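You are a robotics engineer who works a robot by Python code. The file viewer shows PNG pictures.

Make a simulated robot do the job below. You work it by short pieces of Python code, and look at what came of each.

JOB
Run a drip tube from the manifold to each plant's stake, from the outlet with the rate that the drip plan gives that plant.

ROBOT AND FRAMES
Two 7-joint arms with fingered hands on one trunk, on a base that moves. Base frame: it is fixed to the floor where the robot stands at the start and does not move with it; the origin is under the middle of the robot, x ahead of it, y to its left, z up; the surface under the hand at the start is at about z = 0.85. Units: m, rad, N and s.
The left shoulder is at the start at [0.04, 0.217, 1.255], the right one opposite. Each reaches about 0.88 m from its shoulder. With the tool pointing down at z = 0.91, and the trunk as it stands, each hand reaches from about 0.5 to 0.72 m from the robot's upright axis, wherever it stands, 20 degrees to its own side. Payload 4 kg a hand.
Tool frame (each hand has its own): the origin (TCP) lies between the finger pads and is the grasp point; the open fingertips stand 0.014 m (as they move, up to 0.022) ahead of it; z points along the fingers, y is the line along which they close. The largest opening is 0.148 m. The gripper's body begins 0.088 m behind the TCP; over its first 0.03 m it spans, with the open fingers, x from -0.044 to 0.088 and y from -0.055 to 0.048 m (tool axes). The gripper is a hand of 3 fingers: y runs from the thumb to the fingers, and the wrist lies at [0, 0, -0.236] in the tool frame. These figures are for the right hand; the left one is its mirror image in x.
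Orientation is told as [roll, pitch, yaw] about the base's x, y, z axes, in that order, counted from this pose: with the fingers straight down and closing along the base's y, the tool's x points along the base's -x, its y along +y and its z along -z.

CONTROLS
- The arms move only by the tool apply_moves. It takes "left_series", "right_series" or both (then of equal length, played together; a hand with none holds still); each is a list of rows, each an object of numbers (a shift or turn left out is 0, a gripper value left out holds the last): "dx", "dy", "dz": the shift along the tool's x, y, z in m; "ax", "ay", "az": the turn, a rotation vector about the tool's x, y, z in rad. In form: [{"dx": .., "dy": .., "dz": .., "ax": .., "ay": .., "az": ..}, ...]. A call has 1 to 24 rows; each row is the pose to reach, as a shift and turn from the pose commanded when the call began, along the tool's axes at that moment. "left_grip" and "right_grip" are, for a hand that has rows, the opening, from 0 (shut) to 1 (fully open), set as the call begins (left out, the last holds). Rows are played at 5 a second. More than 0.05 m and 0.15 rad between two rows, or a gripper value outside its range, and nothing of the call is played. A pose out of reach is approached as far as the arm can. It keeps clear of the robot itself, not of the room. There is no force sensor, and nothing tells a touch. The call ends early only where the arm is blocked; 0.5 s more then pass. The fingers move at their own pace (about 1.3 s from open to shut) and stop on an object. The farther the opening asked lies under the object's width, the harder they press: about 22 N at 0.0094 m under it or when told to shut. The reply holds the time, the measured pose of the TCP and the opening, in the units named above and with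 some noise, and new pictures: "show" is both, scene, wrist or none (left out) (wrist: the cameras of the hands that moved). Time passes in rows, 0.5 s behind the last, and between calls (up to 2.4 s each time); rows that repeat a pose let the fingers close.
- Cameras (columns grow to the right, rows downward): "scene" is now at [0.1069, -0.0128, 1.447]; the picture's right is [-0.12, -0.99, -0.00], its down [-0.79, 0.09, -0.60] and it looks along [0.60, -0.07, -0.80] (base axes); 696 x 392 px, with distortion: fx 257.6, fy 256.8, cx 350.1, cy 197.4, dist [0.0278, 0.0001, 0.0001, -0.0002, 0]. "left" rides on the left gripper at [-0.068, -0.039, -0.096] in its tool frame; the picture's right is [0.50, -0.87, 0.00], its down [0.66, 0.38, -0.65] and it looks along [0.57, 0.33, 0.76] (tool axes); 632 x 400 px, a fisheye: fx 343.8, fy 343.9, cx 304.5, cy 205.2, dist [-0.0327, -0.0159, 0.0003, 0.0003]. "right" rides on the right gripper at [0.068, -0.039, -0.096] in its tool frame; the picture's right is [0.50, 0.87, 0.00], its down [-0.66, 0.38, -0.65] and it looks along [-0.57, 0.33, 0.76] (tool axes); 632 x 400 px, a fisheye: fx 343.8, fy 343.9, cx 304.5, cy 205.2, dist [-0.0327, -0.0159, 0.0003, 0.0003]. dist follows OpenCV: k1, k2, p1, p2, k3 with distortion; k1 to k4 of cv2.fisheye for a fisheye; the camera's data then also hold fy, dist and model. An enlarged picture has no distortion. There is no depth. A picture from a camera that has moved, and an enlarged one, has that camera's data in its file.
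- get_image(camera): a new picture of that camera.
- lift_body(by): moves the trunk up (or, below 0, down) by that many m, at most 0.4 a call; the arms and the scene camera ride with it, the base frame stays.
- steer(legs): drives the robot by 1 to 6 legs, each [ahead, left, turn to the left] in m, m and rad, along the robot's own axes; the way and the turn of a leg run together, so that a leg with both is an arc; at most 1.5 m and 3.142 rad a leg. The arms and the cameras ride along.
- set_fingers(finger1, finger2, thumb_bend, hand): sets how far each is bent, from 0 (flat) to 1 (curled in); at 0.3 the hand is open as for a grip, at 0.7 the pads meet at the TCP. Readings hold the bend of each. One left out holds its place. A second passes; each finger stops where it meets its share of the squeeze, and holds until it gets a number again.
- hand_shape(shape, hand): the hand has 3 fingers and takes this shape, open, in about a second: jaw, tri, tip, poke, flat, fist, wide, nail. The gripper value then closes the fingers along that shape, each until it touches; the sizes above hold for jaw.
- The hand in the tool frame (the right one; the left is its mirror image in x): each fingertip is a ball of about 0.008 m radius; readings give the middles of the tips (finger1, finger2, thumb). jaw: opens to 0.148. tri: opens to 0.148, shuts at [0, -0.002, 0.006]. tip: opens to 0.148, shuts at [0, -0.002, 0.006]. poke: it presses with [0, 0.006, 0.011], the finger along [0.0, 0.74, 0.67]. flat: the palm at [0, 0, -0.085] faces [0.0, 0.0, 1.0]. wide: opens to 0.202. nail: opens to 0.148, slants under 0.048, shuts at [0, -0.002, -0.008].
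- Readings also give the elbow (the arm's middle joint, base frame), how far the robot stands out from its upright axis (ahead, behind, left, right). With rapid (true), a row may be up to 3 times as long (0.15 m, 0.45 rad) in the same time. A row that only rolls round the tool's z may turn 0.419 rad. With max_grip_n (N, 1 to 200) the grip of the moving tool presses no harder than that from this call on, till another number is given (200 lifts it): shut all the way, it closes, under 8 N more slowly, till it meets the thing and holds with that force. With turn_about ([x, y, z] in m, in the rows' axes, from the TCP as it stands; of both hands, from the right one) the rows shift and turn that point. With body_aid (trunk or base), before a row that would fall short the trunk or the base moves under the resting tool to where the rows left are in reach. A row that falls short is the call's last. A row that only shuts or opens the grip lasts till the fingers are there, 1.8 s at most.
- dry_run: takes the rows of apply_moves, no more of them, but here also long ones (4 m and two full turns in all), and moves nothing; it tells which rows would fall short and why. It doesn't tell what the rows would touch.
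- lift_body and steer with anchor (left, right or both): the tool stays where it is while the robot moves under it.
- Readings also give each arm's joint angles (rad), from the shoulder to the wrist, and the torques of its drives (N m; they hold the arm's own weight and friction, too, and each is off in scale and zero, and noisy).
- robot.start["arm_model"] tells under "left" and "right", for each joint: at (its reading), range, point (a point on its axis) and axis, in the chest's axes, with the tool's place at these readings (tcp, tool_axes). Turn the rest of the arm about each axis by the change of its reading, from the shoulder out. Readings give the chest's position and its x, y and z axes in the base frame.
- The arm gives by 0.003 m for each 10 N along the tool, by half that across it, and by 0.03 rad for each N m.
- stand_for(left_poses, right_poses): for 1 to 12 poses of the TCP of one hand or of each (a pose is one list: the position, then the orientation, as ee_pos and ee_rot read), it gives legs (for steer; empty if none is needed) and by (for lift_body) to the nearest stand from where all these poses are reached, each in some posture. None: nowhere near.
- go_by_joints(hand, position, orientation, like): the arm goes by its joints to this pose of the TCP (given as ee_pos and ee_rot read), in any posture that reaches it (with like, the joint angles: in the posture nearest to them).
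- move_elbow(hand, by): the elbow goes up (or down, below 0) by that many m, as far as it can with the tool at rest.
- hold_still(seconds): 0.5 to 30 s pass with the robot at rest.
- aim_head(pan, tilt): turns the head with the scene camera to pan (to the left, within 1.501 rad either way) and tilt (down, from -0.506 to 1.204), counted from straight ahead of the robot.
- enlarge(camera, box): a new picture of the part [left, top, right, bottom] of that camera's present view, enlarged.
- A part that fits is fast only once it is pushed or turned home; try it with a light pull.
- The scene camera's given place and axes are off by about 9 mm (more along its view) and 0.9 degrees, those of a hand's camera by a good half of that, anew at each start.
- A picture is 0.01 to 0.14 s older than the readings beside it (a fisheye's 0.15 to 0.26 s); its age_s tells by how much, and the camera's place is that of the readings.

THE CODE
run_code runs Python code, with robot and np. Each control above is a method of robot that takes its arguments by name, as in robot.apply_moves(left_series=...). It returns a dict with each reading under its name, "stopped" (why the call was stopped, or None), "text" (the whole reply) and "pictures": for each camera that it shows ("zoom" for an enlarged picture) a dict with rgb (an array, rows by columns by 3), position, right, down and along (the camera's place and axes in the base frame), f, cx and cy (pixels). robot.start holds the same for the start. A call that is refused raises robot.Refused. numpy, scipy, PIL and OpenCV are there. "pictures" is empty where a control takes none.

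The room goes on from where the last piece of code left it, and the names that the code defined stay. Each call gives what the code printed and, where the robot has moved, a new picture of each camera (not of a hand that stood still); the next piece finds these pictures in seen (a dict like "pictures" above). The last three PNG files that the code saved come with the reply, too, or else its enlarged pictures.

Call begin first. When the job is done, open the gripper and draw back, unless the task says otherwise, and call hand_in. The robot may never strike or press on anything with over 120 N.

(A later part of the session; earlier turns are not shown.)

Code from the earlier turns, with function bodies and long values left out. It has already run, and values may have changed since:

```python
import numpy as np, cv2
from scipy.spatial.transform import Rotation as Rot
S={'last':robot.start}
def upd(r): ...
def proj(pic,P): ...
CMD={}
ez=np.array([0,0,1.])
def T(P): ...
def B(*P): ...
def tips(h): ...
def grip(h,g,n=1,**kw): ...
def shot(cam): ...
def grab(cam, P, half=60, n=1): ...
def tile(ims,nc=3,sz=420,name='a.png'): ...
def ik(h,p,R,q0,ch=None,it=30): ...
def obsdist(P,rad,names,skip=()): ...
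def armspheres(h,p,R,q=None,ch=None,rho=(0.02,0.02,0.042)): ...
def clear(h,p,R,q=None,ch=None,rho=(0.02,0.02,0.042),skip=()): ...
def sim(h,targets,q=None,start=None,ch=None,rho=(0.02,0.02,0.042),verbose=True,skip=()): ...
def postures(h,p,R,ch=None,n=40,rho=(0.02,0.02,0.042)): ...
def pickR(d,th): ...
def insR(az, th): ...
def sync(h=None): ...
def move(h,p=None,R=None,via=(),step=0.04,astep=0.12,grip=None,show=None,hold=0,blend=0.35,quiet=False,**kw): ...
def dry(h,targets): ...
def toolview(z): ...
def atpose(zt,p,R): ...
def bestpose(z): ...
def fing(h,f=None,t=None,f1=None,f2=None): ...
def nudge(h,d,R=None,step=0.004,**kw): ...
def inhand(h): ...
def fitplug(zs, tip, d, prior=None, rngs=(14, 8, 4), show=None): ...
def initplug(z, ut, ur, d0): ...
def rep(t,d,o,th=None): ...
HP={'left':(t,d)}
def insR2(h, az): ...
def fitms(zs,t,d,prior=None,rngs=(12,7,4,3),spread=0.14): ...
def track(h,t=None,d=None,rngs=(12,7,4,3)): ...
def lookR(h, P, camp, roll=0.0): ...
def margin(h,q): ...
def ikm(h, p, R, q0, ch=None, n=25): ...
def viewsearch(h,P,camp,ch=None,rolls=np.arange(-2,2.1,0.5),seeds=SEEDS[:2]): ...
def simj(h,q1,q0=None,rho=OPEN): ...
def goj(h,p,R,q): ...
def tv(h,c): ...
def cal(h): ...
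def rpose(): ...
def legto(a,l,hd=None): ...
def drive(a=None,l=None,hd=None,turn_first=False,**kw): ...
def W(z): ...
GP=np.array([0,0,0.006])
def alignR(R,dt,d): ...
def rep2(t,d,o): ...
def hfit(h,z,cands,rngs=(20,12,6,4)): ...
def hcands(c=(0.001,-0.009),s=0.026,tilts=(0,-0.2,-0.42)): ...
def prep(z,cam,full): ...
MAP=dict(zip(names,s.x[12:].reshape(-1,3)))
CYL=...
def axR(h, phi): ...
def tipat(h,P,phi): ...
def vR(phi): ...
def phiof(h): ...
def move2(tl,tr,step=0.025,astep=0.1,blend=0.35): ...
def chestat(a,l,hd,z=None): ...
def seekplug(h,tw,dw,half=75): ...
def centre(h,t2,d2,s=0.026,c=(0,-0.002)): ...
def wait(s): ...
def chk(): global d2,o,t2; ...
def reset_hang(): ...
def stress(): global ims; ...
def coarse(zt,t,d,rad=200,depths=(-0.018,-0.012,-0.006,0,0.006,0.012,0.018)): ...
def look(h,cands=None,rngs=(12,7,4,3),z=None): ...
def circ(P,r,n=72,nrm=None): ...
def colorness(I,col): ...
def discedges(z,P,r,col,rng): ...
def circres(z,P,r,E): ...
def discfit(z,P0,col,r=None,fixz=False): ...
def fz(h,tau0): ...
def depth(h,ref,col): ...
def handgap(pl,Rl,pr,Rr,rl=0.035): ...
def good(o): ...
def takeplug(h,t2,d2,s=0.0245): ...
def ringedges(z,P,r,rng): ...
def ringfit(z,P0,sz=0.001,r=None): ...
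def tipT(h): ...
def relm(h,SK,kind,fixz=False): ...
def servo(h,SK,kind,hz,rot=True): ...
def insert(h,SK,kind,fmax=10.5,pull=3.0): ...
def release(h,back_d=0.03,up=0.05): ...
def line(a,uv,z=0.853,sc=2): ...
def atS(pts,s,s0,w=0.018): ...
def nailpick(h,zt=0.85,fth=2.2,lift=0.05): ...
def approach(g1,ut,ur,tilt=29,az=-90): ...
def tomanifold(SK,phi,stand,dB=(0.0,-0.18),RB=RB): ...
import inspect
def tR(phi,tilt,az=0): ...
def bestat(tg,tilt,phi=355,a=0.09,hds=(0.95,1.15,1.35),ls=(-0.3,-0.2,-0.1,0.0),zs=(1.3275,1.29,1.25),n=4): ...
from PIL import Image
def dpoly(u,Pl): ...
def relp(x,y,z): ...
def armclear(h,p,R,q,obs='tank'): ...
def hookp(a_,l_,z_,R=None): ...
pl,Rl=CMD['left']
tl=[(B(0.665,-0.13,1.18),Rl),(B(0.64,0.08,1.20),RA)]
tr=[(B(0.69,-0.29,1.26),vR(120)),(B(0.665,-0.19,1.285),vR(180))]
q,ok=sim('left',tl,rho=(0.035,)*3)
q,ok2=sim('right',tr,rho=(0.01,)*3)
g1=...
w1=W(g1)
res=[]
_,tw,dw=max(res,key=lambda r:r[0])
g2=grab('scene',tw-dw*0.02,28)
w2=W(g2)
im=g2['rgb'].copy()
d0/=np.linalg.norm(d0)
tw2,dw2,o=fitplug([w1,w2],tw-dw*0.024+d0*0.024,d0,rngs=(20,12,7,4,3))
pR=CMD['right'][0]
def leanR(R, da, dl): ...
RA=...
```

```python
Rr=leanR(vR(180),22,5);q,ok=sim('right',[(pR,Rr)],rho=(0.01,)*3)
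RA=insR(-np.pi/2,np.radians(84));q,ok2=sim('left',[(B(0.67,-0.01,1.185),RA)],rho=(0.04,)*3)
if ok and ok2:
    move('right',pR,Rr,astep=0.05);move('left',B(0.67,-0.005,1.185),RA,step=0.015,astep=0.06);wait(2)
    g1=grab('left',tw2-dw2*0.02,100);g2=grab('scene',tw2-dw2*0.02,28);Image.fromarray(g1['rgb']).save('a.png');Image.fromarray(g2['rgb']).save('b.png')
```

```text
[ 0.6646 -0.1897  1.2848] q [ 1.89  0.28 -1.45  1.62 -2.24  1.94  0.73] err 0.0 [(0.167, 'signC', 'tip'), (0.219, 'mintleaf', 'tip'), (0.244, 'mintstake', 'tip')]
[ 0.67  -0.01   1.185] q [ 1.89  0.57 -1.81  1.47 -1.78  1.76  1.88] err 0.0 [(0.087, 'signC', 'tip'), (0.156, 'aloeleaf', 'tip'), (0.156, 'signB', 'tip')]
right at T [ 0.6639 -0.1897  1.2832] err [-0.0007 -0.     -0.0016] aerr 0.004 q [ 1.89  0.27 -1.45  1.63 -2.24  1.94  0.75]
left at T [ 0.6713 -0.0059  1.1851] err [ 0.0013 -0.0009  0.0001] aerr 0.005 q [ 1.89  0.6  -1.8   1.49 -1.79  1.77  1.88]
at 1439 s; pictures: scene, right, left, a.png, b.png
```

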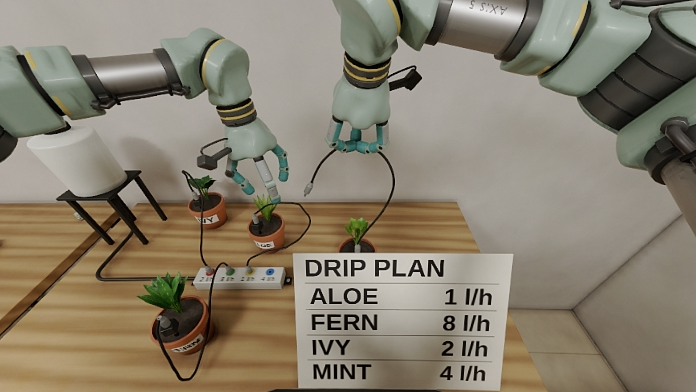

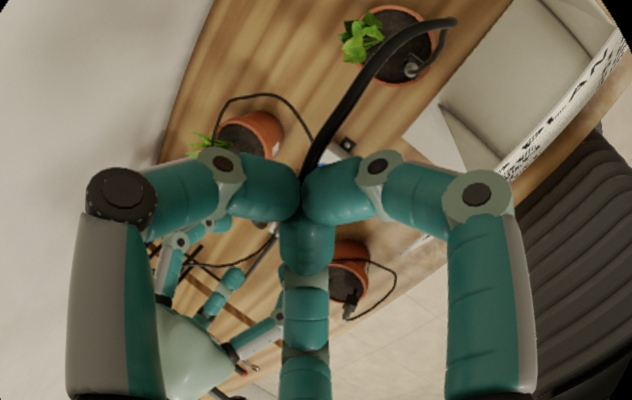

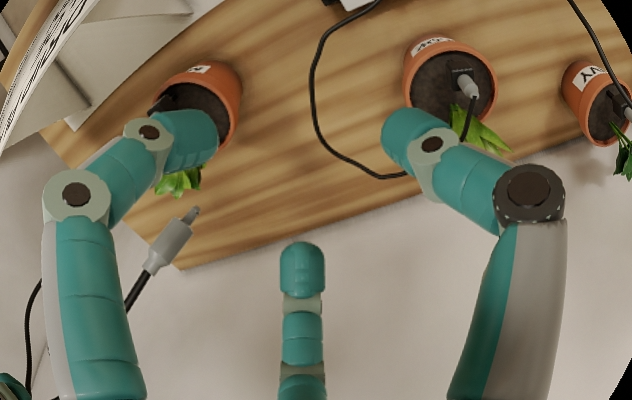

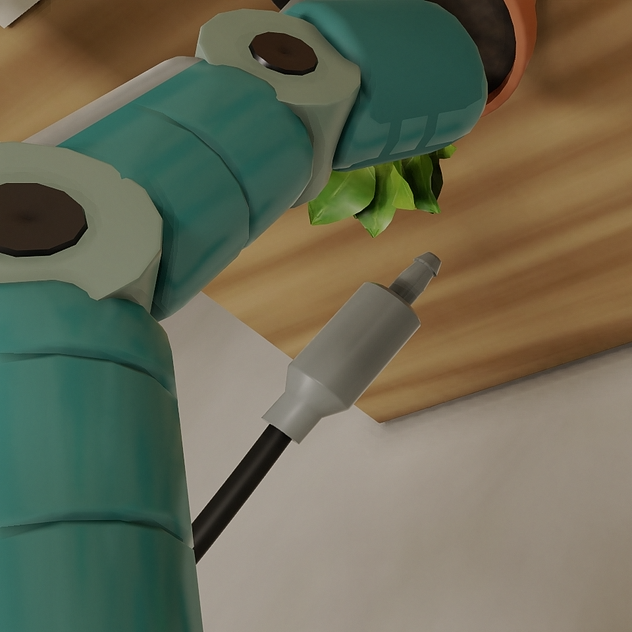

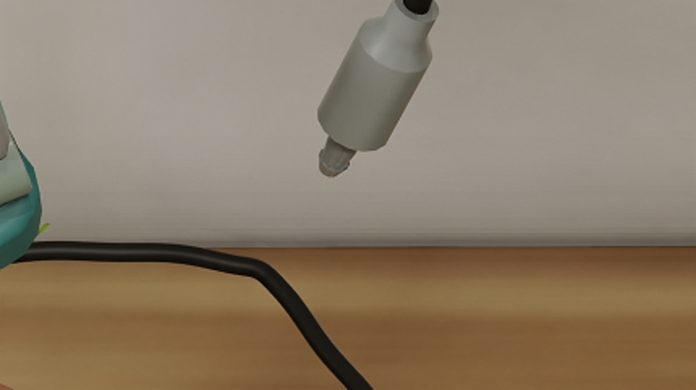

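```python
w1=W(g1);w2=W(g2)
tw,dw=initplug(w1,(432,254),(280,430),dw2);tw,dw,o=fitms([w1],tw,dw);print(T(tw),T(dw),o['n'],o['med'],o['score'])
tw2,dw2,o=fitplug([w1,w2],tw,dw,rngs=(20,12,7,4,3));print(T(tw2),T(dw2),o['n'],o['med'])
for rt in (26,29,32):
    dt=np.array([0,-np.sin(np.radians(rt)),np.cos(np.radians(rt))]);RA=alignR(insR(-np.pi/2,np.radians(87)),dt,dw2);pg=tw2-dw2*0.0245-RA@GP
    print(rt,T(RA[:,2]),handgap(pg,RA,*CMD['right']))
```

```text
[ 0.6765 -0.0782  1.1526] [ 0.0174  0.4983 -0.8668] [97] 0.11 89
[ 0.6752 -0.0759  1.1535] [ 0.0265  0.4672 -0.8838] [99, 104] 0.51
26 [ 0.0243  0.0323 -0.9992] (0.016, 'palm', 'j2')
29 [ 0.0234 -0.02   -0.9995] (0.021, 'palm', 'j2')
32 [ 0.0223 -0.0723 -0.9971] (0.027, 'palm', 'j2')
at 1439 s; pictures: none, as the robot has not moved
```

```python
rt=28;dt=np.array([0,-np.sin(np.radians(rt)),np.cos(np.radians(rt))]);RA=alignR(insR(-np.pi/2,np.radians(87)),dt,dw2);pg=tw2-dw2*0.0245-RA@GP
q,ok=sim('left',[(pg,RA)],rho=(0.04,)*3)
move('left',pg+B(0,0.03,0),RA,step=0.012);wait(0.6)
t2,d2,o,tw,dw=seekplug('left',tw2,dw2)
if good(o):
    print(handgap(tw-dw*0.0245-RA@GP,RA,*CMD['right']));ok=takeplug('left',t2,d2);print(ok)
```

```text
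[ 0.6744 -0.0873  1.1812] q [ 1.88  0.36 -1.81  1.41 -1.84  1.79  2.01] err 0.0 [(0.081, 'signC', 'tip'), (0.128, 'mintleaf', 'tip'), (0.148, 'signB', 'tip')]
left at T [ 0.6732 -0.0579  1.18  ] err [-0.0012 -0.0006 -0.0012] aerr 0.006 q [ 1.9   0.44 -1.82  1.47 -1.85  1.79  1.99]
tool [0.0018 0.0205 0.0268] [-0.005  -0.4857  0.8741] world [ 0.6758 -0.0778  1.1535] [ 0.0204  0.4844 -0.8746] [181] 0.06 165
(0.018, 'palm', 'j2')
tip [ 0.0001 -0.0102  0.0278] tilt x,y [  0.2 -28.2] at tips s 0.0248 xy [-0.      0.0015] [159] 0.29 138
tip [ 0.0001 -0.01    0.0281] tilt x,y [  0.1 -28.1] at tips s 0.0251 xy [0.0001 0.0018] [150] 0.43 128
left tri 0.0122 [0.68, 0.69, 0.67] [[-0.0111, 0.0067, 0.0051], [0.0091, 0.0037, 0.0056], [0.0004, -0.0107, 0.0036]]
tip [ 0.0074 -0.0221  0.0111] tilt x,y [18.2  2.5] at tips s 0.0054 xy [ 0.0057 -0.0223] [106] 0.58 58
False
at 1454 s; pictures: scene, left, a.png
```

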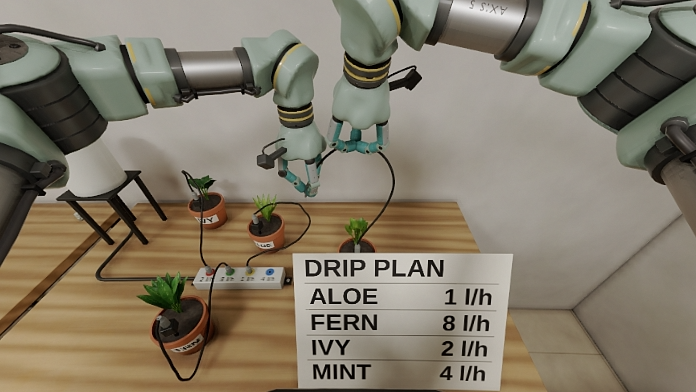

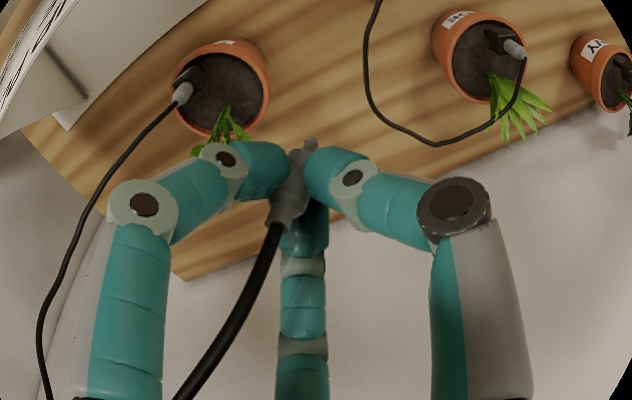

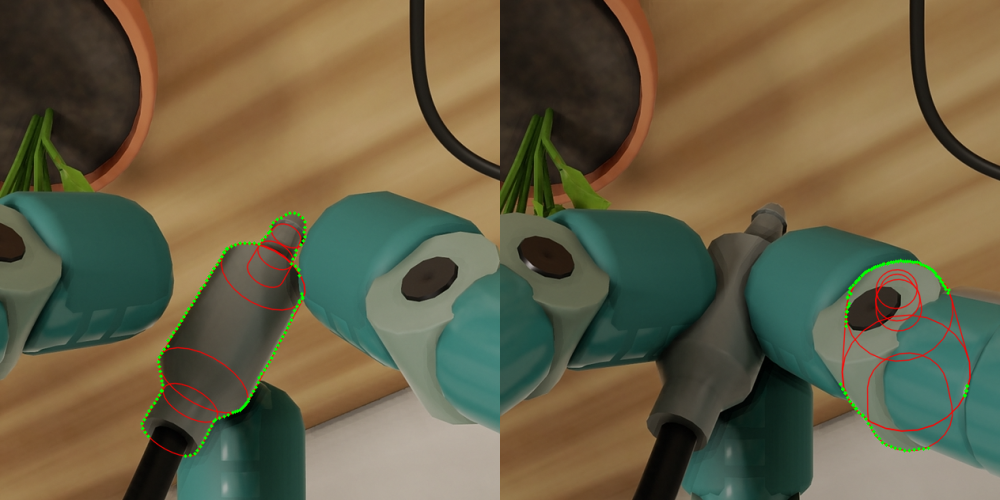

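```python
def refit(h='left'):
    cs=[]
    for s_ in (0.022,0.025):
        for ty in (-14,-20,-27):
            for tx in (-4,3):
                for c in ((0,0.001),(-0.0015,-0.0005)):
                    d=np.array([np.tan(np.radians(tx)),np.tan(np.radians(ty)),1]);d/=np.linalg.norm(d);cs.append((np.array([c[0],c[1],0.006])+d*s_,d))
    t,d,o=hfit(h,inhand(h),cs,(10,6,4,3));rep2(t,d,o);S['im']=o['ims'][0];return t,d,o
wait(1);tips('left');t2,d2,o=refit();tile([S['im']],1,600)
```

```text
left tri 0.0113 [0.68, 0.69, 0.67] [[-0.0111, 0.0067, 0.0051], [0.0095, 0.0046, 0.0051], [0.0004, -0.0107, 0.0036]]
tip [-0.0027 -0.0074  0.0279] tilt x,y [ -0.4 -20.4] at tips s 0.0234 xy [-0.0025  0.0007] [92] 0.17 79
at 1455 s; pictures: scene, a.png
```

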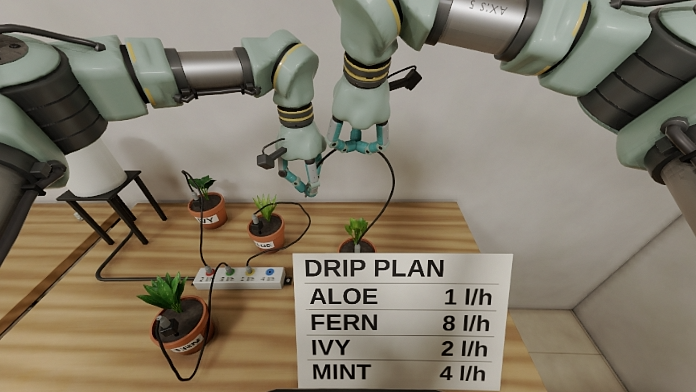

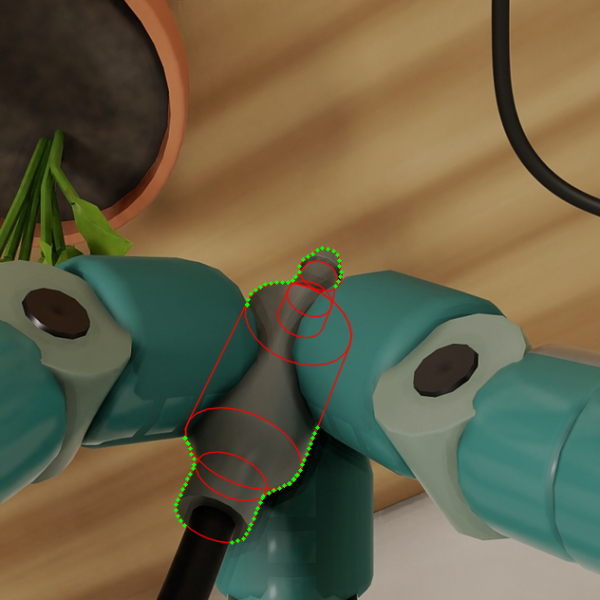

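```python
grip('left',0.2,n=6);wait(1.5)
d0=np.array([0,-np.sin(np.radians(28)),np.cos(np.radians(28))])
t2,d2,o=look('left',[(np.array([0.0001,-0.010,0.028]),d0)]);ims=[S['im']]
assert good(o)
for i in range(3):
    t2=centre('left',t2,d2,0.0252,(0.0004,0.0));t2,d2,o=look('left',[(t2,d2)])
    c=t2-d2*0.0252-np.array([0.0004,0,0.006]);print(c)
    if np.linalg.norm(c)<0.0008:break
grip('left',0.14,n=5,max_grip_n=5);wait(0.7);t2,d2,o=look('left',[(t2,d2)]);ims.append(S['im'])
grip('left',0,n=8,max_grip_n=5);wait(2);tips('left');t2,d2,o=refit();ims.append(S['im']);tile(ims,3,450)
```

```text
tip [-0.0004 -0.0098  0.0283] tilt x,y [  0.  -27.9] at tips s 0.0253 xy [-0.0004  0.0021] [158] 0.38 143
tip [ 0.0002 -0.0116  0.0279] tilt x,y [  0.1 -28. ] at tips s 0.0248 xy [ 0.0002 -0.    ] [158] 0.38 149
[-0.0002  0.0002 -0.0004]
tip [ 0.0003 -0.0116  0.0277] tilt x,y [  0.4 -27.8] at tips s 0.0245 xy [ 0.0001 -0.0002] [129] 0.37 116
left tri 0.0099 [0.67, 0.67, 0.67] [[-0.0116, 0.0068, 0.0061], [0.012, 0.0058, 0.0058], [0.0, -0.0125, 0.0061]]
tip [ 0.0007 -0.0086  0.0292] tilt x,y [  1.  -21.9] at tips s 0.025 xy [0.0002 0.0007] [97] 0.17 84
at 1467 s; pictures: scene, a.png
```

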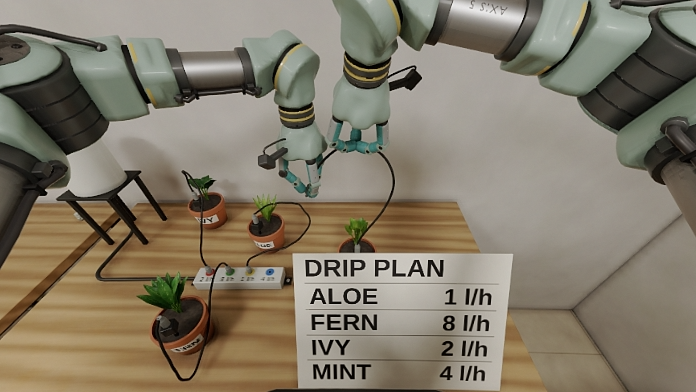

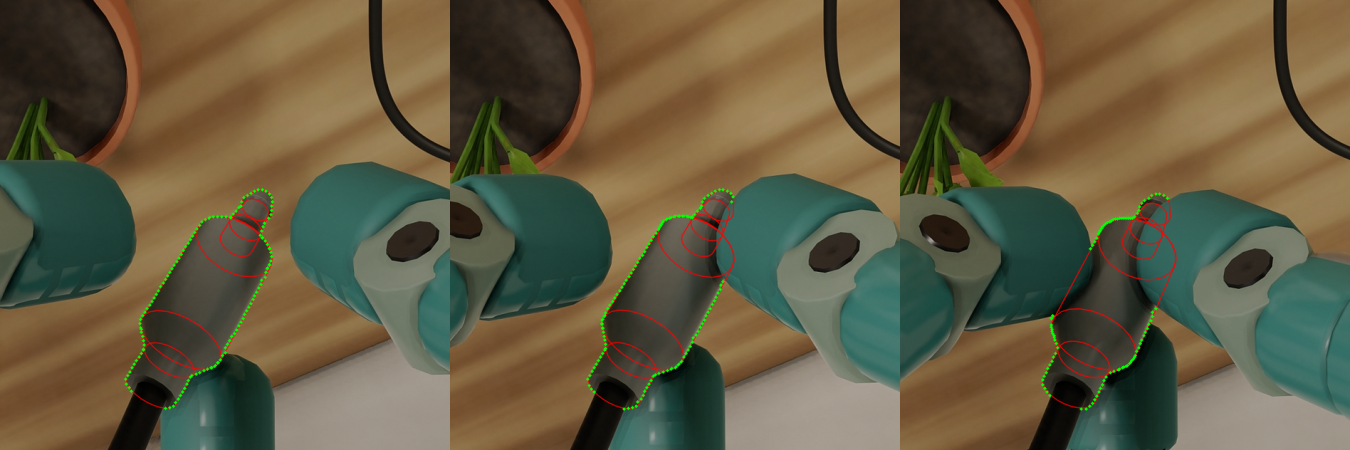

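```python
HP['left']=(t2,d2);ims=[]
nudge('left',B(0,0.018,0.02),step=0.008);ok=chk()
tr=[(B(0.655,-0.24,1.33),CMD['right'][1]),(B(0.55,-0.45,1.35),vR(170))];q,ok2=sim('right',tr,rho=(0.04,)*3)
if ok and ok2:
    grip('right',0.3,n=6);wait(1)
    move('right',*tr[1],via=tr[:1],step=0.02);chk();HP['left']=(t2,d2)
tile(ims,2,450)
```

```text
left at T [ 0.6744 -0.072   1.201 ] err [ 0.      0.0019 -0.0004] aerr 0.003 q [ 1.93  0.4  -1.81  1.43 -1.83  1.82  1.98]
left tri 0.0099 [0.67, 0.67, 0.67] [[-0.0116, 0.0068, 0.0061], [0.0115, 0.0072, 0.0065], [0.0, -0.0125, 0.0061]]
tip [ 0.0006 -0.0086  0.0291] tilt x,y [  0.7 -22.1] at tips s 0.025 xy [0.0003 0.0008] [96] 0.37 86
[ 0.655 -0.24   1.33 ] q [ 1.97  0.39 -1.44  1.65 -2.18  2.    0.64] err 0.0 [(0.163, 'signC', 'tip'), (0.227, 'mintleaf', 'tip'), (0.25, 'signB', 'tip')]
[ 0.55 -0.45  1.35] q [ 2.21  0.82 -1.65  1.71 -1.98  2.4   0.22] err 0.0 [(0.185, 'signC', 'tip'), (0.268, 'mintleaf', 'tip'), (0.277, 'signB', 'tip')]
right at T [ 0.5502 -0.451   1.3507] err [ 0.0002 -0.001   0.0007] aerr 0.004 q [ 2.21  0.82 -1.65  1.73 -1.97  2.4   0.24]
left tri 0.0103 [0.67, 0.67, 0.67] [[-0.0116, 0.0068, 0.0061], [0.0115, 0.0072, 0.0065], [0.0, -0.0125, 0.0061]]
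tip [ 0.001  -0.0075  0.0294] tilt x,y [  1.2 -19.7] at tips s 0.0249 xy [0.0005 0.0009] [100] 0.38 87
at 1477 s; pictures: scene, right, left, a.png
```

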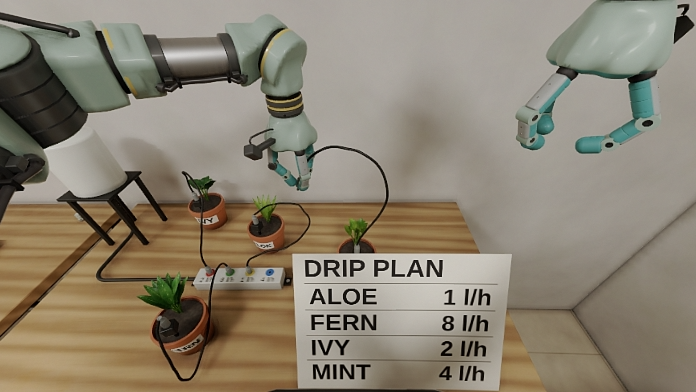

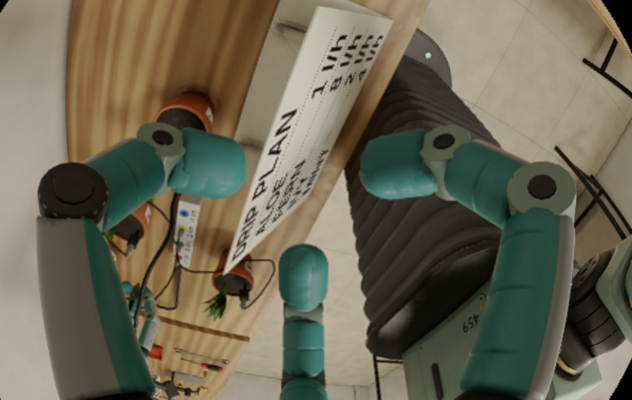

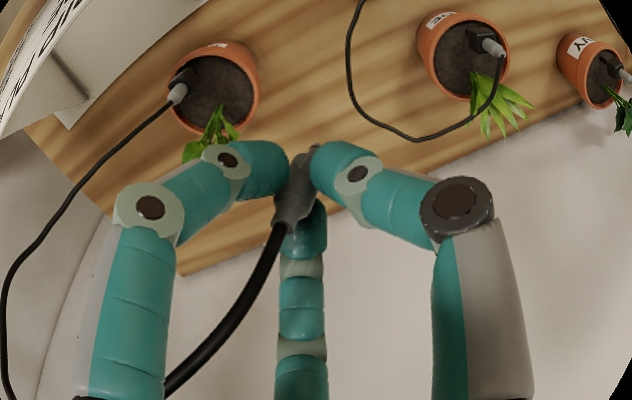

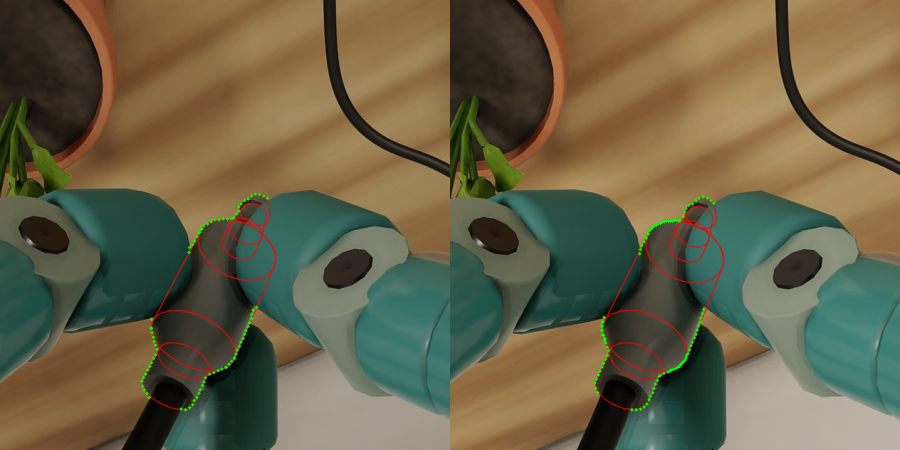

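```python
SK=MAP['blue'];sb=T(SK);print(sb)
CYL['aloestake']=(0.7554,0.0936,0.016,1.025)
for PHI in (295,305,315):
    print(PHI)
    tg=[tipat('left',B(0.62,0.02,1.15),PHI),tipat('left',B(0.585,0.05,1.03),PHI),tipat('left',B(0.585,0.05,0.912),PHI),tipat('left',SK+ez*0.022,PHI),tipat('left',SK-ez*0.012,PHI)]
    q,ok=sim('left',tg,rho=(0.013,)*3,skip=('man',))
```

```text
[0.6577 0.0524 0.8867]
295
[0.6185 0.0225 1.1802] q [ 1.77  0.91 -1.61  1.84 -1.8   1.57  2.47] err 0.0 [(0.087, 'signC', 'tip'), (0.156, 'signB', 'tip'), (0.161, 'fernleaf', 'j2')]
[0.5835 0.0525 1.0602] q [ 1.53  1.04 -1.68  1.97 -1.92  1.32  2.55] err 0.0 [(0.049, 'fernleaf', 'j2'), (0.07, 'signC', 'j2'), (0.1, 'signB', 'tip')]
[0.5835 0.0525 0.9422] q [ 1.29  0.98 -1.73  1.85 -2.01  1.07  2.59] err 0.0 [(0.03, 'fernleaf', 'root'), (0.044, 'fernpot', 'j2'), (0.062, 'fernstake', 'cam')]
[0.6561 0.0549 0.9389] q [ 1.31  0.84 -1.71  1.53 -1.85  1.1   2.36] err 0.0 [(0.023, 'yplug', 'j3'), (0.034, 'aloestake', 'j2'), (0.034, 'fernleaf', 'cam2')]
[0.6561 0.0549 0.9049] q [ 1.25  0.81 -1.71  1.47 -1.84  1.04  2.34] err 0.0 [(0.009, 'yplug', 'j2'), (0.017, 'aloepot', 'j2'), (0.034, 'aloestake', 'j2')]
305
[0.6181 0.0222 1.1802] q [ 1.77  0.92 -1.6   1.9  -1.86  1.55  2.7 ] err 0.0 [(0.087, 'signC', 'tip'), (0.156, 'signB', 'tip'), (0.161, 'fernleaf', 'j2')]
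[0.5831 0.0522 1.0602] q [ 1.53  1.05 -1.67  2.03 -2.01  1.31  2.79] err 0.0 [(0.051, 'fernleaf', 'j2'), (0.065, 'signC', 'j2'), (0.097, 'signB', 'j2')]
[0.5831 0.0522 0.9422] q [ 1.28  0.99 -1.73  1.9  -2.13  1.06  2.86] err 0.0 [(0.031, 'fernleaf', 'palm'), (0.044, 'fernpot', 'j2'), (0.066, 'yplug', 'j2')]
[0.6557 0.0546 0.9389] q [ 1.31  0.85 -1.71  1.6  -1.95  1.06  2.63] err 0.0 [(0.026, 'yplug', 'j3'), (0.034, 'aloestake', 'j2'), (0.038, 'aloepot', 'j2')]
[0.6557 0.0546 0.9049] q [ 1.24  0.82 -1.71  1.53 -1.95  1.    2.62] err 0.0 [(0.018, 'aloepot', 'j2'), (0.019, 'yplug', 'j2'), (0.034, 'aloestake', 'j2')]
315
[0.6177 0.0218 1.1802] q [ 1.77  0.92 -1.6   1.95 -1.94  1.56  2.93] err 0.0 [(0.088, 'signC', 'tip'), (0.156, 'signB', 'tip'), (0.163, 'fernleaf', 'j2')]
[0.5827 0.0518 1.0602] q [ 1.38  1.05 -1.48  2.08 -2.17  1.43  2.98] err 0.0 [(0.056, 'fernleaf', 'j2'), (0.061, 'signC', 'j2'), (0.093, 'signB', 'j2')]
[0.5827 0.0518 0.9422] q [ 1.02  0.99 -1.39  1.95 -2.35  1.27  2.98] err 0.0 [(0.034, 'fernleaf', 'palm'), (0.047, 'fernpot', 'j2'), (0.065, 'yplug', 'j2')]
[0.6554 0.0542 0.9389] q [ 1.09  0.86 -1.39  1.65 -2.23  1.26  2.79] err 0.0 [(0.03, 'yplug', 'j3'), (0.036, 'aloestake', 'j2'), (0.04, 'aloepot', 'j2')]
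[0.6554 0.0542 0.9049] q [ 1.03  0.83 -1.39  1.59 -2.23  1.19  2.78] err 0.0 [(0.021, 'aloepot', 'j2'), (0.026, 'yplug', 'j3'), (0.03, 'fernleaf', 'fore')]
at 1477 s; pictures: none, as the robot has not moved
```

```python
PHI=303;ims=[]
move('left',*tipat('left',B(0.62,0.02,1.15),PHI),step=0.015,astep=0.06);ok=chk() and S['ok']
if ok:
    HP['left']=(t2,d2);move('left',*tipat('left',B(0.59,0.045,1.03),PHI),step=0.015,astep=0.06);ok=chk() and S['ok']
if ok:
    HP['left']=(t2,d2);move('left',*tipat('left',B(0.59,0.045,0.915),PHI),step=0.012,astep=0.06);ok=chk() and S['ok']
upd(robot.aim_head(pan=0.25,tilt=0.8));tile(ims,3,400)
```

```text
left at T [0.6178 0.024  1.1803] err [-0.0003  0.0018  0.0001] aerr 0.003 q [ 1.8   0.93 -1.64  1.9  -1.83  1.54  2.66]
left tri 0.0103 [0.67, 0.67, 0.67] [[-0.0116, 0.0068, 0.0061], [0.0115, 0.0072, 0.0065], [0.0, -0.0125, 0.0061]]
tip [ 0.0013 -0.0073  0.0298] tilt x,y [  1.2 -19.5] at tips s 0.0253 xy [0.0008 0.0012] [102] 0.41 86
left at T [0.5872 0.0476 1.0595] err [-0.0005  0.0003 -0.0011] aerr 0.002 q [ 1.57  1.04 -1.72  2.02 -1.97  1.29  2.76]
left tri 0.01 [0.67, 0.67, 0.67] [[-0.0106, 0.0058, 0.0059], [0.0115, 0.0072, 0.0065], [0.0, -0.0125, 0.0061]]
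tip [ 0.0013 -0.007   0.0299] tilt x,y [  1.2 -18.6] at tips s 0.0252 xy [0.0007 0.001 ] [101] 0.06 81
left at T [0.5881 0.0464 0.9461] err [ 0.0002 -0.0007  0.0005] aerr 0.006 q [ 1.34  0.97 -1.77  1.9  -2.1   1.08  2.83]
left tri 0.0108 [0.67, 0.67, 0.67] [[-0.0106, 0.0058, 0.0059], [0.0124, 0.006, 0.0056], [0.0, -0.0125, 0.0061]]
tip [ 0.0019 -0.0067  0.0298] tilt x,y [  2.8 -16.9] at tips s 0.0249 xy [0.0007 0.0005] [96] 0.46 73
at 1487 s; pictures: scene, left, a.png
```

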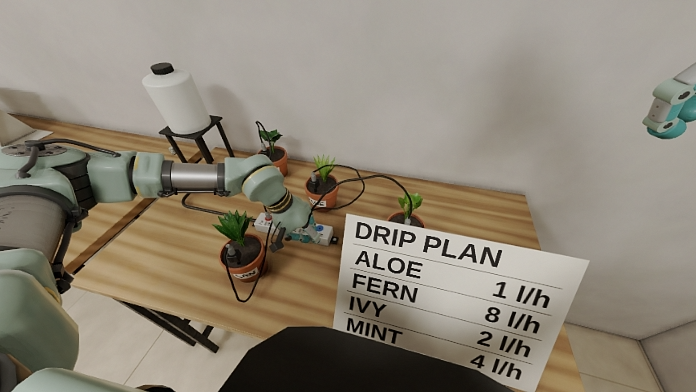

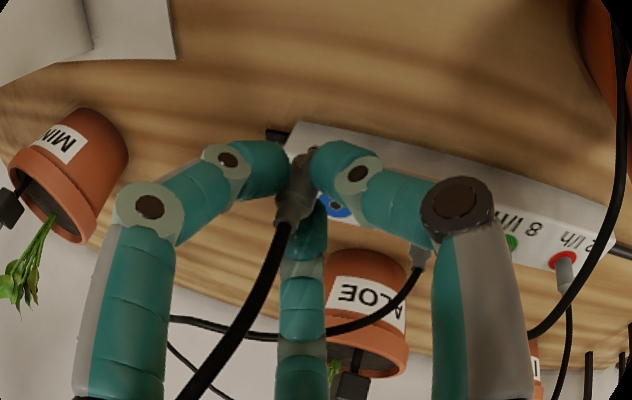

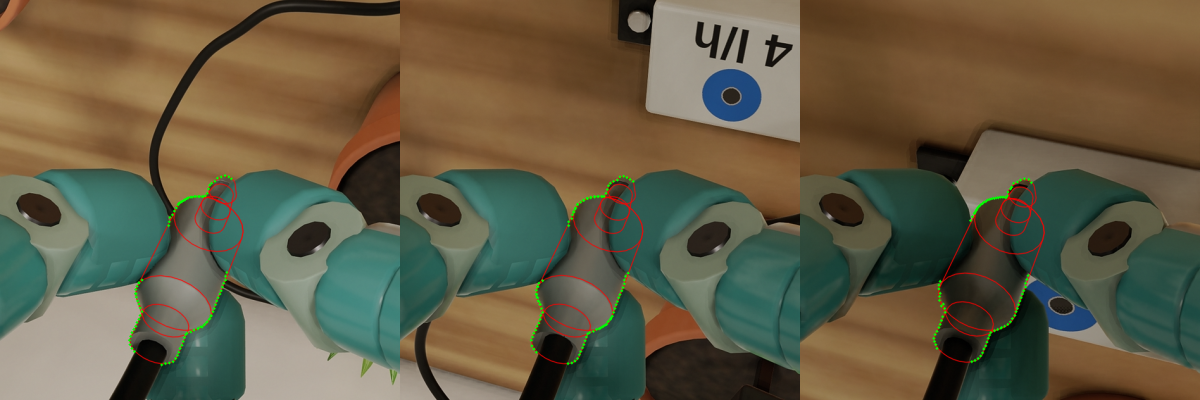

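```python
HP['left']=(t2,d2);ims=[]
move('left',*tipat('left',SK+ez*0.016,PHI),via=[tipat('left',B(0.60,0.047,0.903),PHI)],step=0.007,astep=0.04);wait(0.6);ok=chk()
if ok:HP['left']=(t2,d2)
P,tw,dw=relm('left',SK,'blue');tile([S['im']],1,600)
```

```text
left at T [0.6559 0.0548 0.9336] err [-0.0002  0.0007  0.0004] aerr 0.007 q [ 1.33  0.83 -1.73  1.56 -1.9   1.12  2.55]
left tri 0.0113 [0.68, 0.67, 0.67] [[-0.0106, 0.0058, 0.0059], [0.0106, 0.0068, 0.0059], [0.0, -0.0125, 0.0061]]
tip [ 0.0016 -0.0062  0.0299] tilt x,y [  2.2 -15.8] at tips s 0.0248 xy [0.0007 0.0005] [96] 0.33 75
tip [ 0.0017 -0.0062  0.0299] tilt x,y [  2.1 -15.9] at tips s 0.0249 xy [0.0007 0.0006] [100] 0.44 79
  hole [0.6581 0.051  0.8862] tip-hole mm [-1.3  1.2 17.8] lean deg [ 0.  -1.3] edges 59 0.16 plug ok True
at 1491 s; pictures: scene, left, a.png
```

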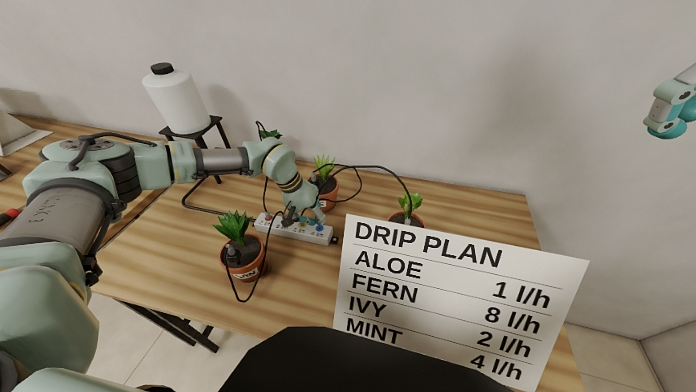

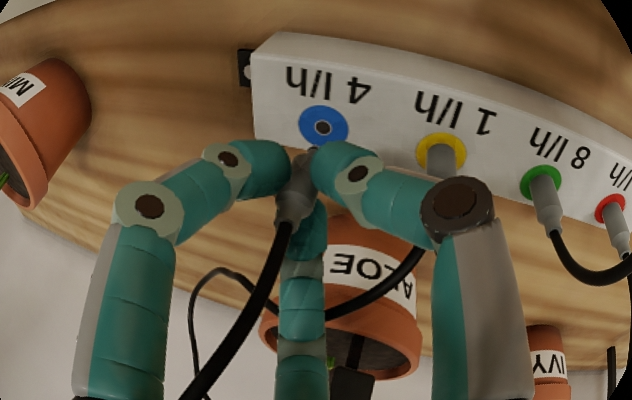

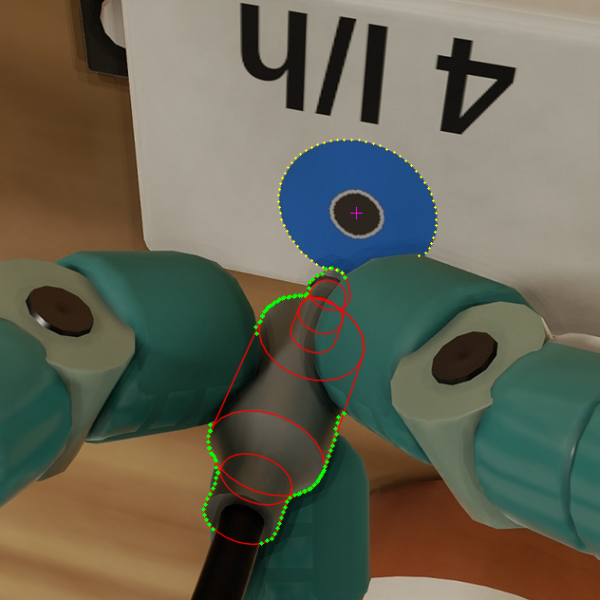

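```python
SK=servo('left',P,'blue',0.010);wait(0.5);SK=servo('left',SK,'blue',0.007,False);wait(0.5);SK=servo('left',SK,'blue',0.002,False);wait(0.5)
P,tw,dw=relm('left',SK,'blue');tile([S['im']],1,600)
```

```text
tip [ 0.0016 -0.0063  0.0298] tilt x,y [  2.2 -15.9] at tips s 0.0248 xy [0.0007 0.0005] [93] 0.36 74
  hole [0.6581 0.051  0.8862] tip-hole mm [-1.4  1.3 17.9] lean deg [ 0.1 -1.3] edges 59 0.23 plug ok True
tip [ 0.0015 -0.0062  0.0296] tilt x,y [  2.3 -15.6] at tips s 0.0245 xy [0.0005 0.0004] [92] 0.44 74
  hole [0.6583 0.0515 0.8869] tip-hole mm [-0.2 -0.6  9.5] lean deg [ 0.3 -0.2] edges 47 0.25 plug ok True
tip [ 0.0015 -0.0062  0.0297] tilt x,y [  2.4 -15.7] at tips s 0.0246 xy [0.0005 0.0004] [92] 0.44 71
  hole [0.6591 0.0516 0.8871] tip-hole mm [-0.8 -0.   6.7] lean deg [ 0.3 -0.1] edges 45 0.26 plug ok True
tip [ 0.0015 -0.0061  0.0298] tilt x,y [  2.2 -15.6] at tips s 0.0247 xy [0.0006 0.0005] [93] 0.39 77
  hole [0.6582 0.0515 0.8875] tip-hole mm [ 0.9 -0.   1.5] lean deg [ 0.2 -0.3] edges 40 0.08 plug ok True
at 1495 s; pictures: scene, left, a.png
```

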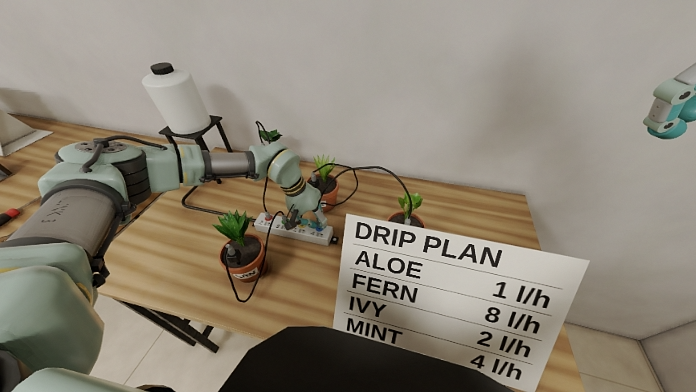

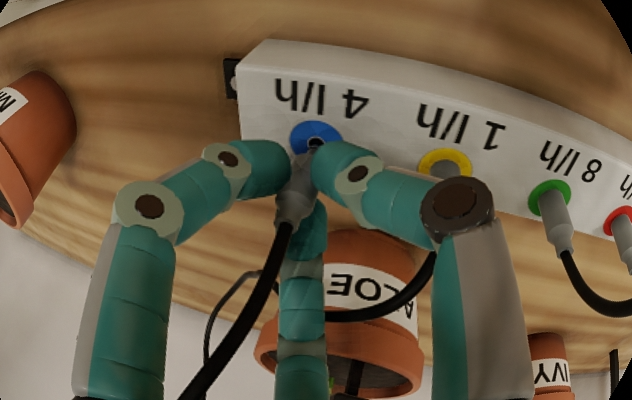

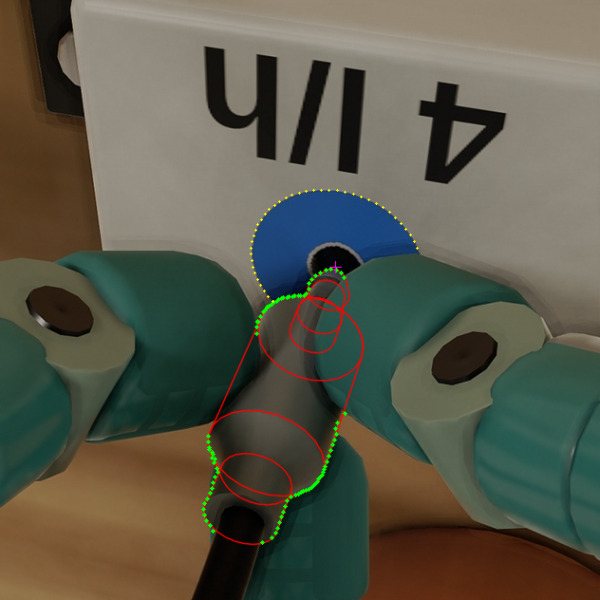

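```python
ok=insert('left',SK,'blue');print(ok)
```

```text
tip [ 0.0015 -0.0061  0.0298] tilt x,y [  2.2 -15.5] at tips s 0.0247 xy [0.0005 0.0005] [92] 0.36 76
  hole [0.6585 0.0514 0.8871] tip-hole mm [0.7 0.1 1.9] lean deg [ 0.2 -0.3] edges 40 0.25 plug ok True
tip [ 0.0015 -0.0061  0.0297] tilt x,y [  2.3 -15.5] at tips s 0.0246 xy [0.0005 0.0004] [98] 0.36 81
  hole [0.658  0.0512 0.8871] tip-hole mm [0.8 0.2 2. ] lean deg [ 0.3 -0.3] edges 41 0.21 plug ok True
tip [ 0.0015 -0.0061  0.0298] tilt x,y [  2.2 -15.6] at tips s 0.0247 xy [0.0006 0.0005] [94] 0.41 76
  hole [0.6576 0.0511 0.8871] tip-hole mm [0.7 0.2 1.9] lean deg [ 0.2 -0.3] edges 40 0.26 plug ok True
tip [ 0.0015 -0.0061  0.0297] tilt x,y [  2.3 -15.5] at tips s 0.0246 xy [0.0005 0.0005] [92] 0.45 74
  hole [0.6577 0.0517 0.8871] tip-hole mm [ 0.2 -0.5  2. ] lean deg [ 0.3 -0.3] edges 39 0.21 plug ok True
tip [ 0.0016 -0.0061  0.0299] tilt x,y [  2.2 -15.5] at tips s 0.0248 xy [0.0006 0.0006] [99] 0.47 76
  hole [0.6575 0.0514 0.8871] tip-hole mm [ 0.5 -0.3 -0.2] lean deg [ 0.2 -0.3] edges 37 0.26 plug ok True
cmd depth 0.0 slip -0.2 est 0.2 F [-0.3 -0.   0. ]
tip [ 0.0017 -0.0058  0.03  ] tilt x,y [  2.5 -15. ] at tips s 0.0248 xy [0.0006 0.0006] [93] 0.4 72
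  hole [0.657  0.0518 0.8871] tip-hole mm [ 1.  -0.7 -2.2] lean deg [ 0.7 -0.7] edges 34 0.26 plug ok True
cmd depth 2.0 slip -0.2 est 1.8 F [-0.2  0.2  1.1]
tip [ 0.0019 -0.006   0.03  ] tilt x,y [  2.3 -15.8] at tips s 0.025 xy [0.0009 0.0008] [94] 0.43 78
  hole [0.657  0.0518 0.8871] tip-hole mm [ 1.  -0.4 -4.3] lean deg [ 0.2 -0. ] edges 31 0.24 plug ok True
cmd depth 4.0 slip -0.3 est 3.4 F [-0.2 -0.   2.2]
cmd depth 6.0 slip 0.4 est 4.3 F [-0.2  0.   3.3]
cmd depth 8.0 slip 0.1 est 6.5 F [-0.3  0.3  3.5]
cmd depth 10.0 slip 0.5 est 7.6 F [-0.6  0.5  4.9]
cmd depth 12.0 slip 1.1 est 8.1 F [-0.9  1.1  7.1]
cmd depth 13.5 slip 1.0 est 10.5 F [-1.   0.6  5. ]
cmd depth 15.0 slip 1.3 est 11.3 F [-1.2  1.   5.9]
cmd depth 16.5 slip 1.1 est 12.8 F [-1.4  0.6  6.4]
cmd depth 18.0 slip 1.1 est 13.3 F [-1.8  1.5  9.1]
 up 2 F [-1.8  0.3  5.5]
 up 4 F [-0.4 -0.2  3.2]
 up 6 F [ 0.1 -0.5  0.5]
 up 8 F [ 0.4 -0.9 -3.7]
rest F [-1.2  0.2 -1.2]
True
at 1504 s; pictures: scene, left, a.png
```

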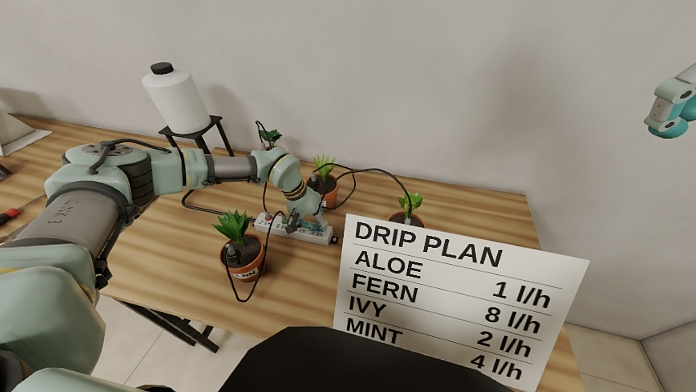

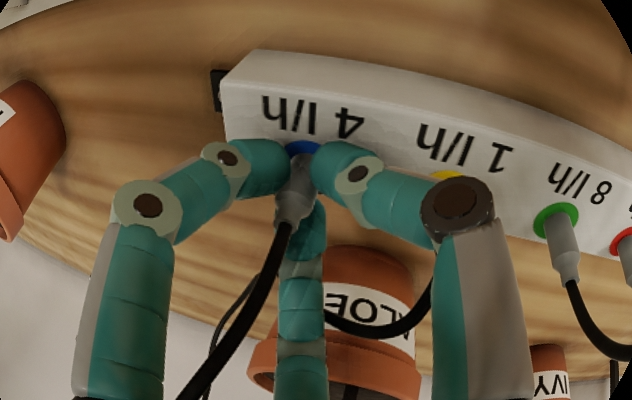

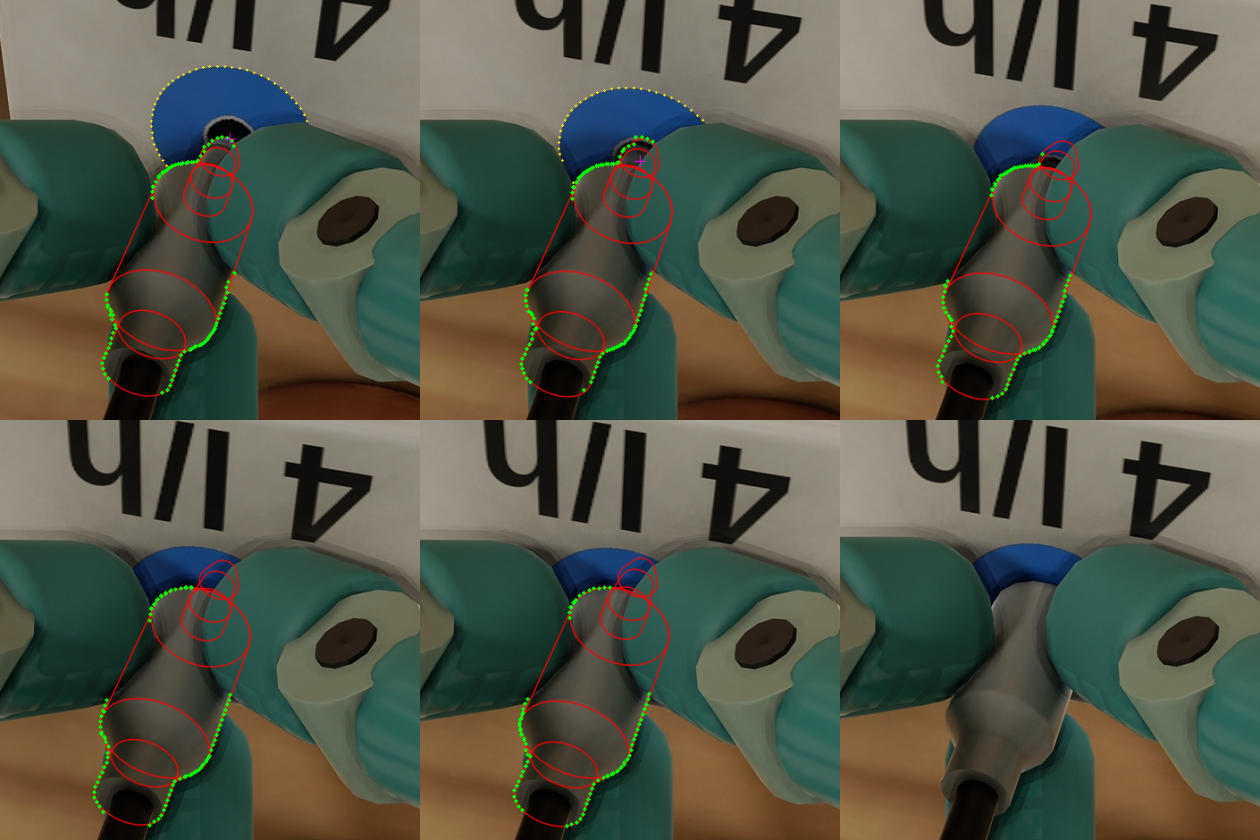

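```python
grip('left',0.16,n=5);nudge('left',ez*0.012,step=0.004,quiet=True);grip('left',0.24,n=4)
nudge('left',B(-0.002,0.004,0.03),step=0.006,quiet=True);z1=shot('left')
nudge('left',B(-0.035,0.012,0.03),step=0.008,quiet=True);z2=shot('left')
nudge('left',B(-0.03,0.0,0.06),step=0.012,quiet=True);HP.pop('left',None);CYL['bplug']=(0.659,0.0527,0.007,0.925)
Image.fromarray(np.hstack([z1['rgb'],z2['rgb']])).save('a.png');print(T(CMD['left'][0]))
```

```text
[0.5899 0.0689 1.0358]
at 1514 s; pictures: scene, left, a.png
```

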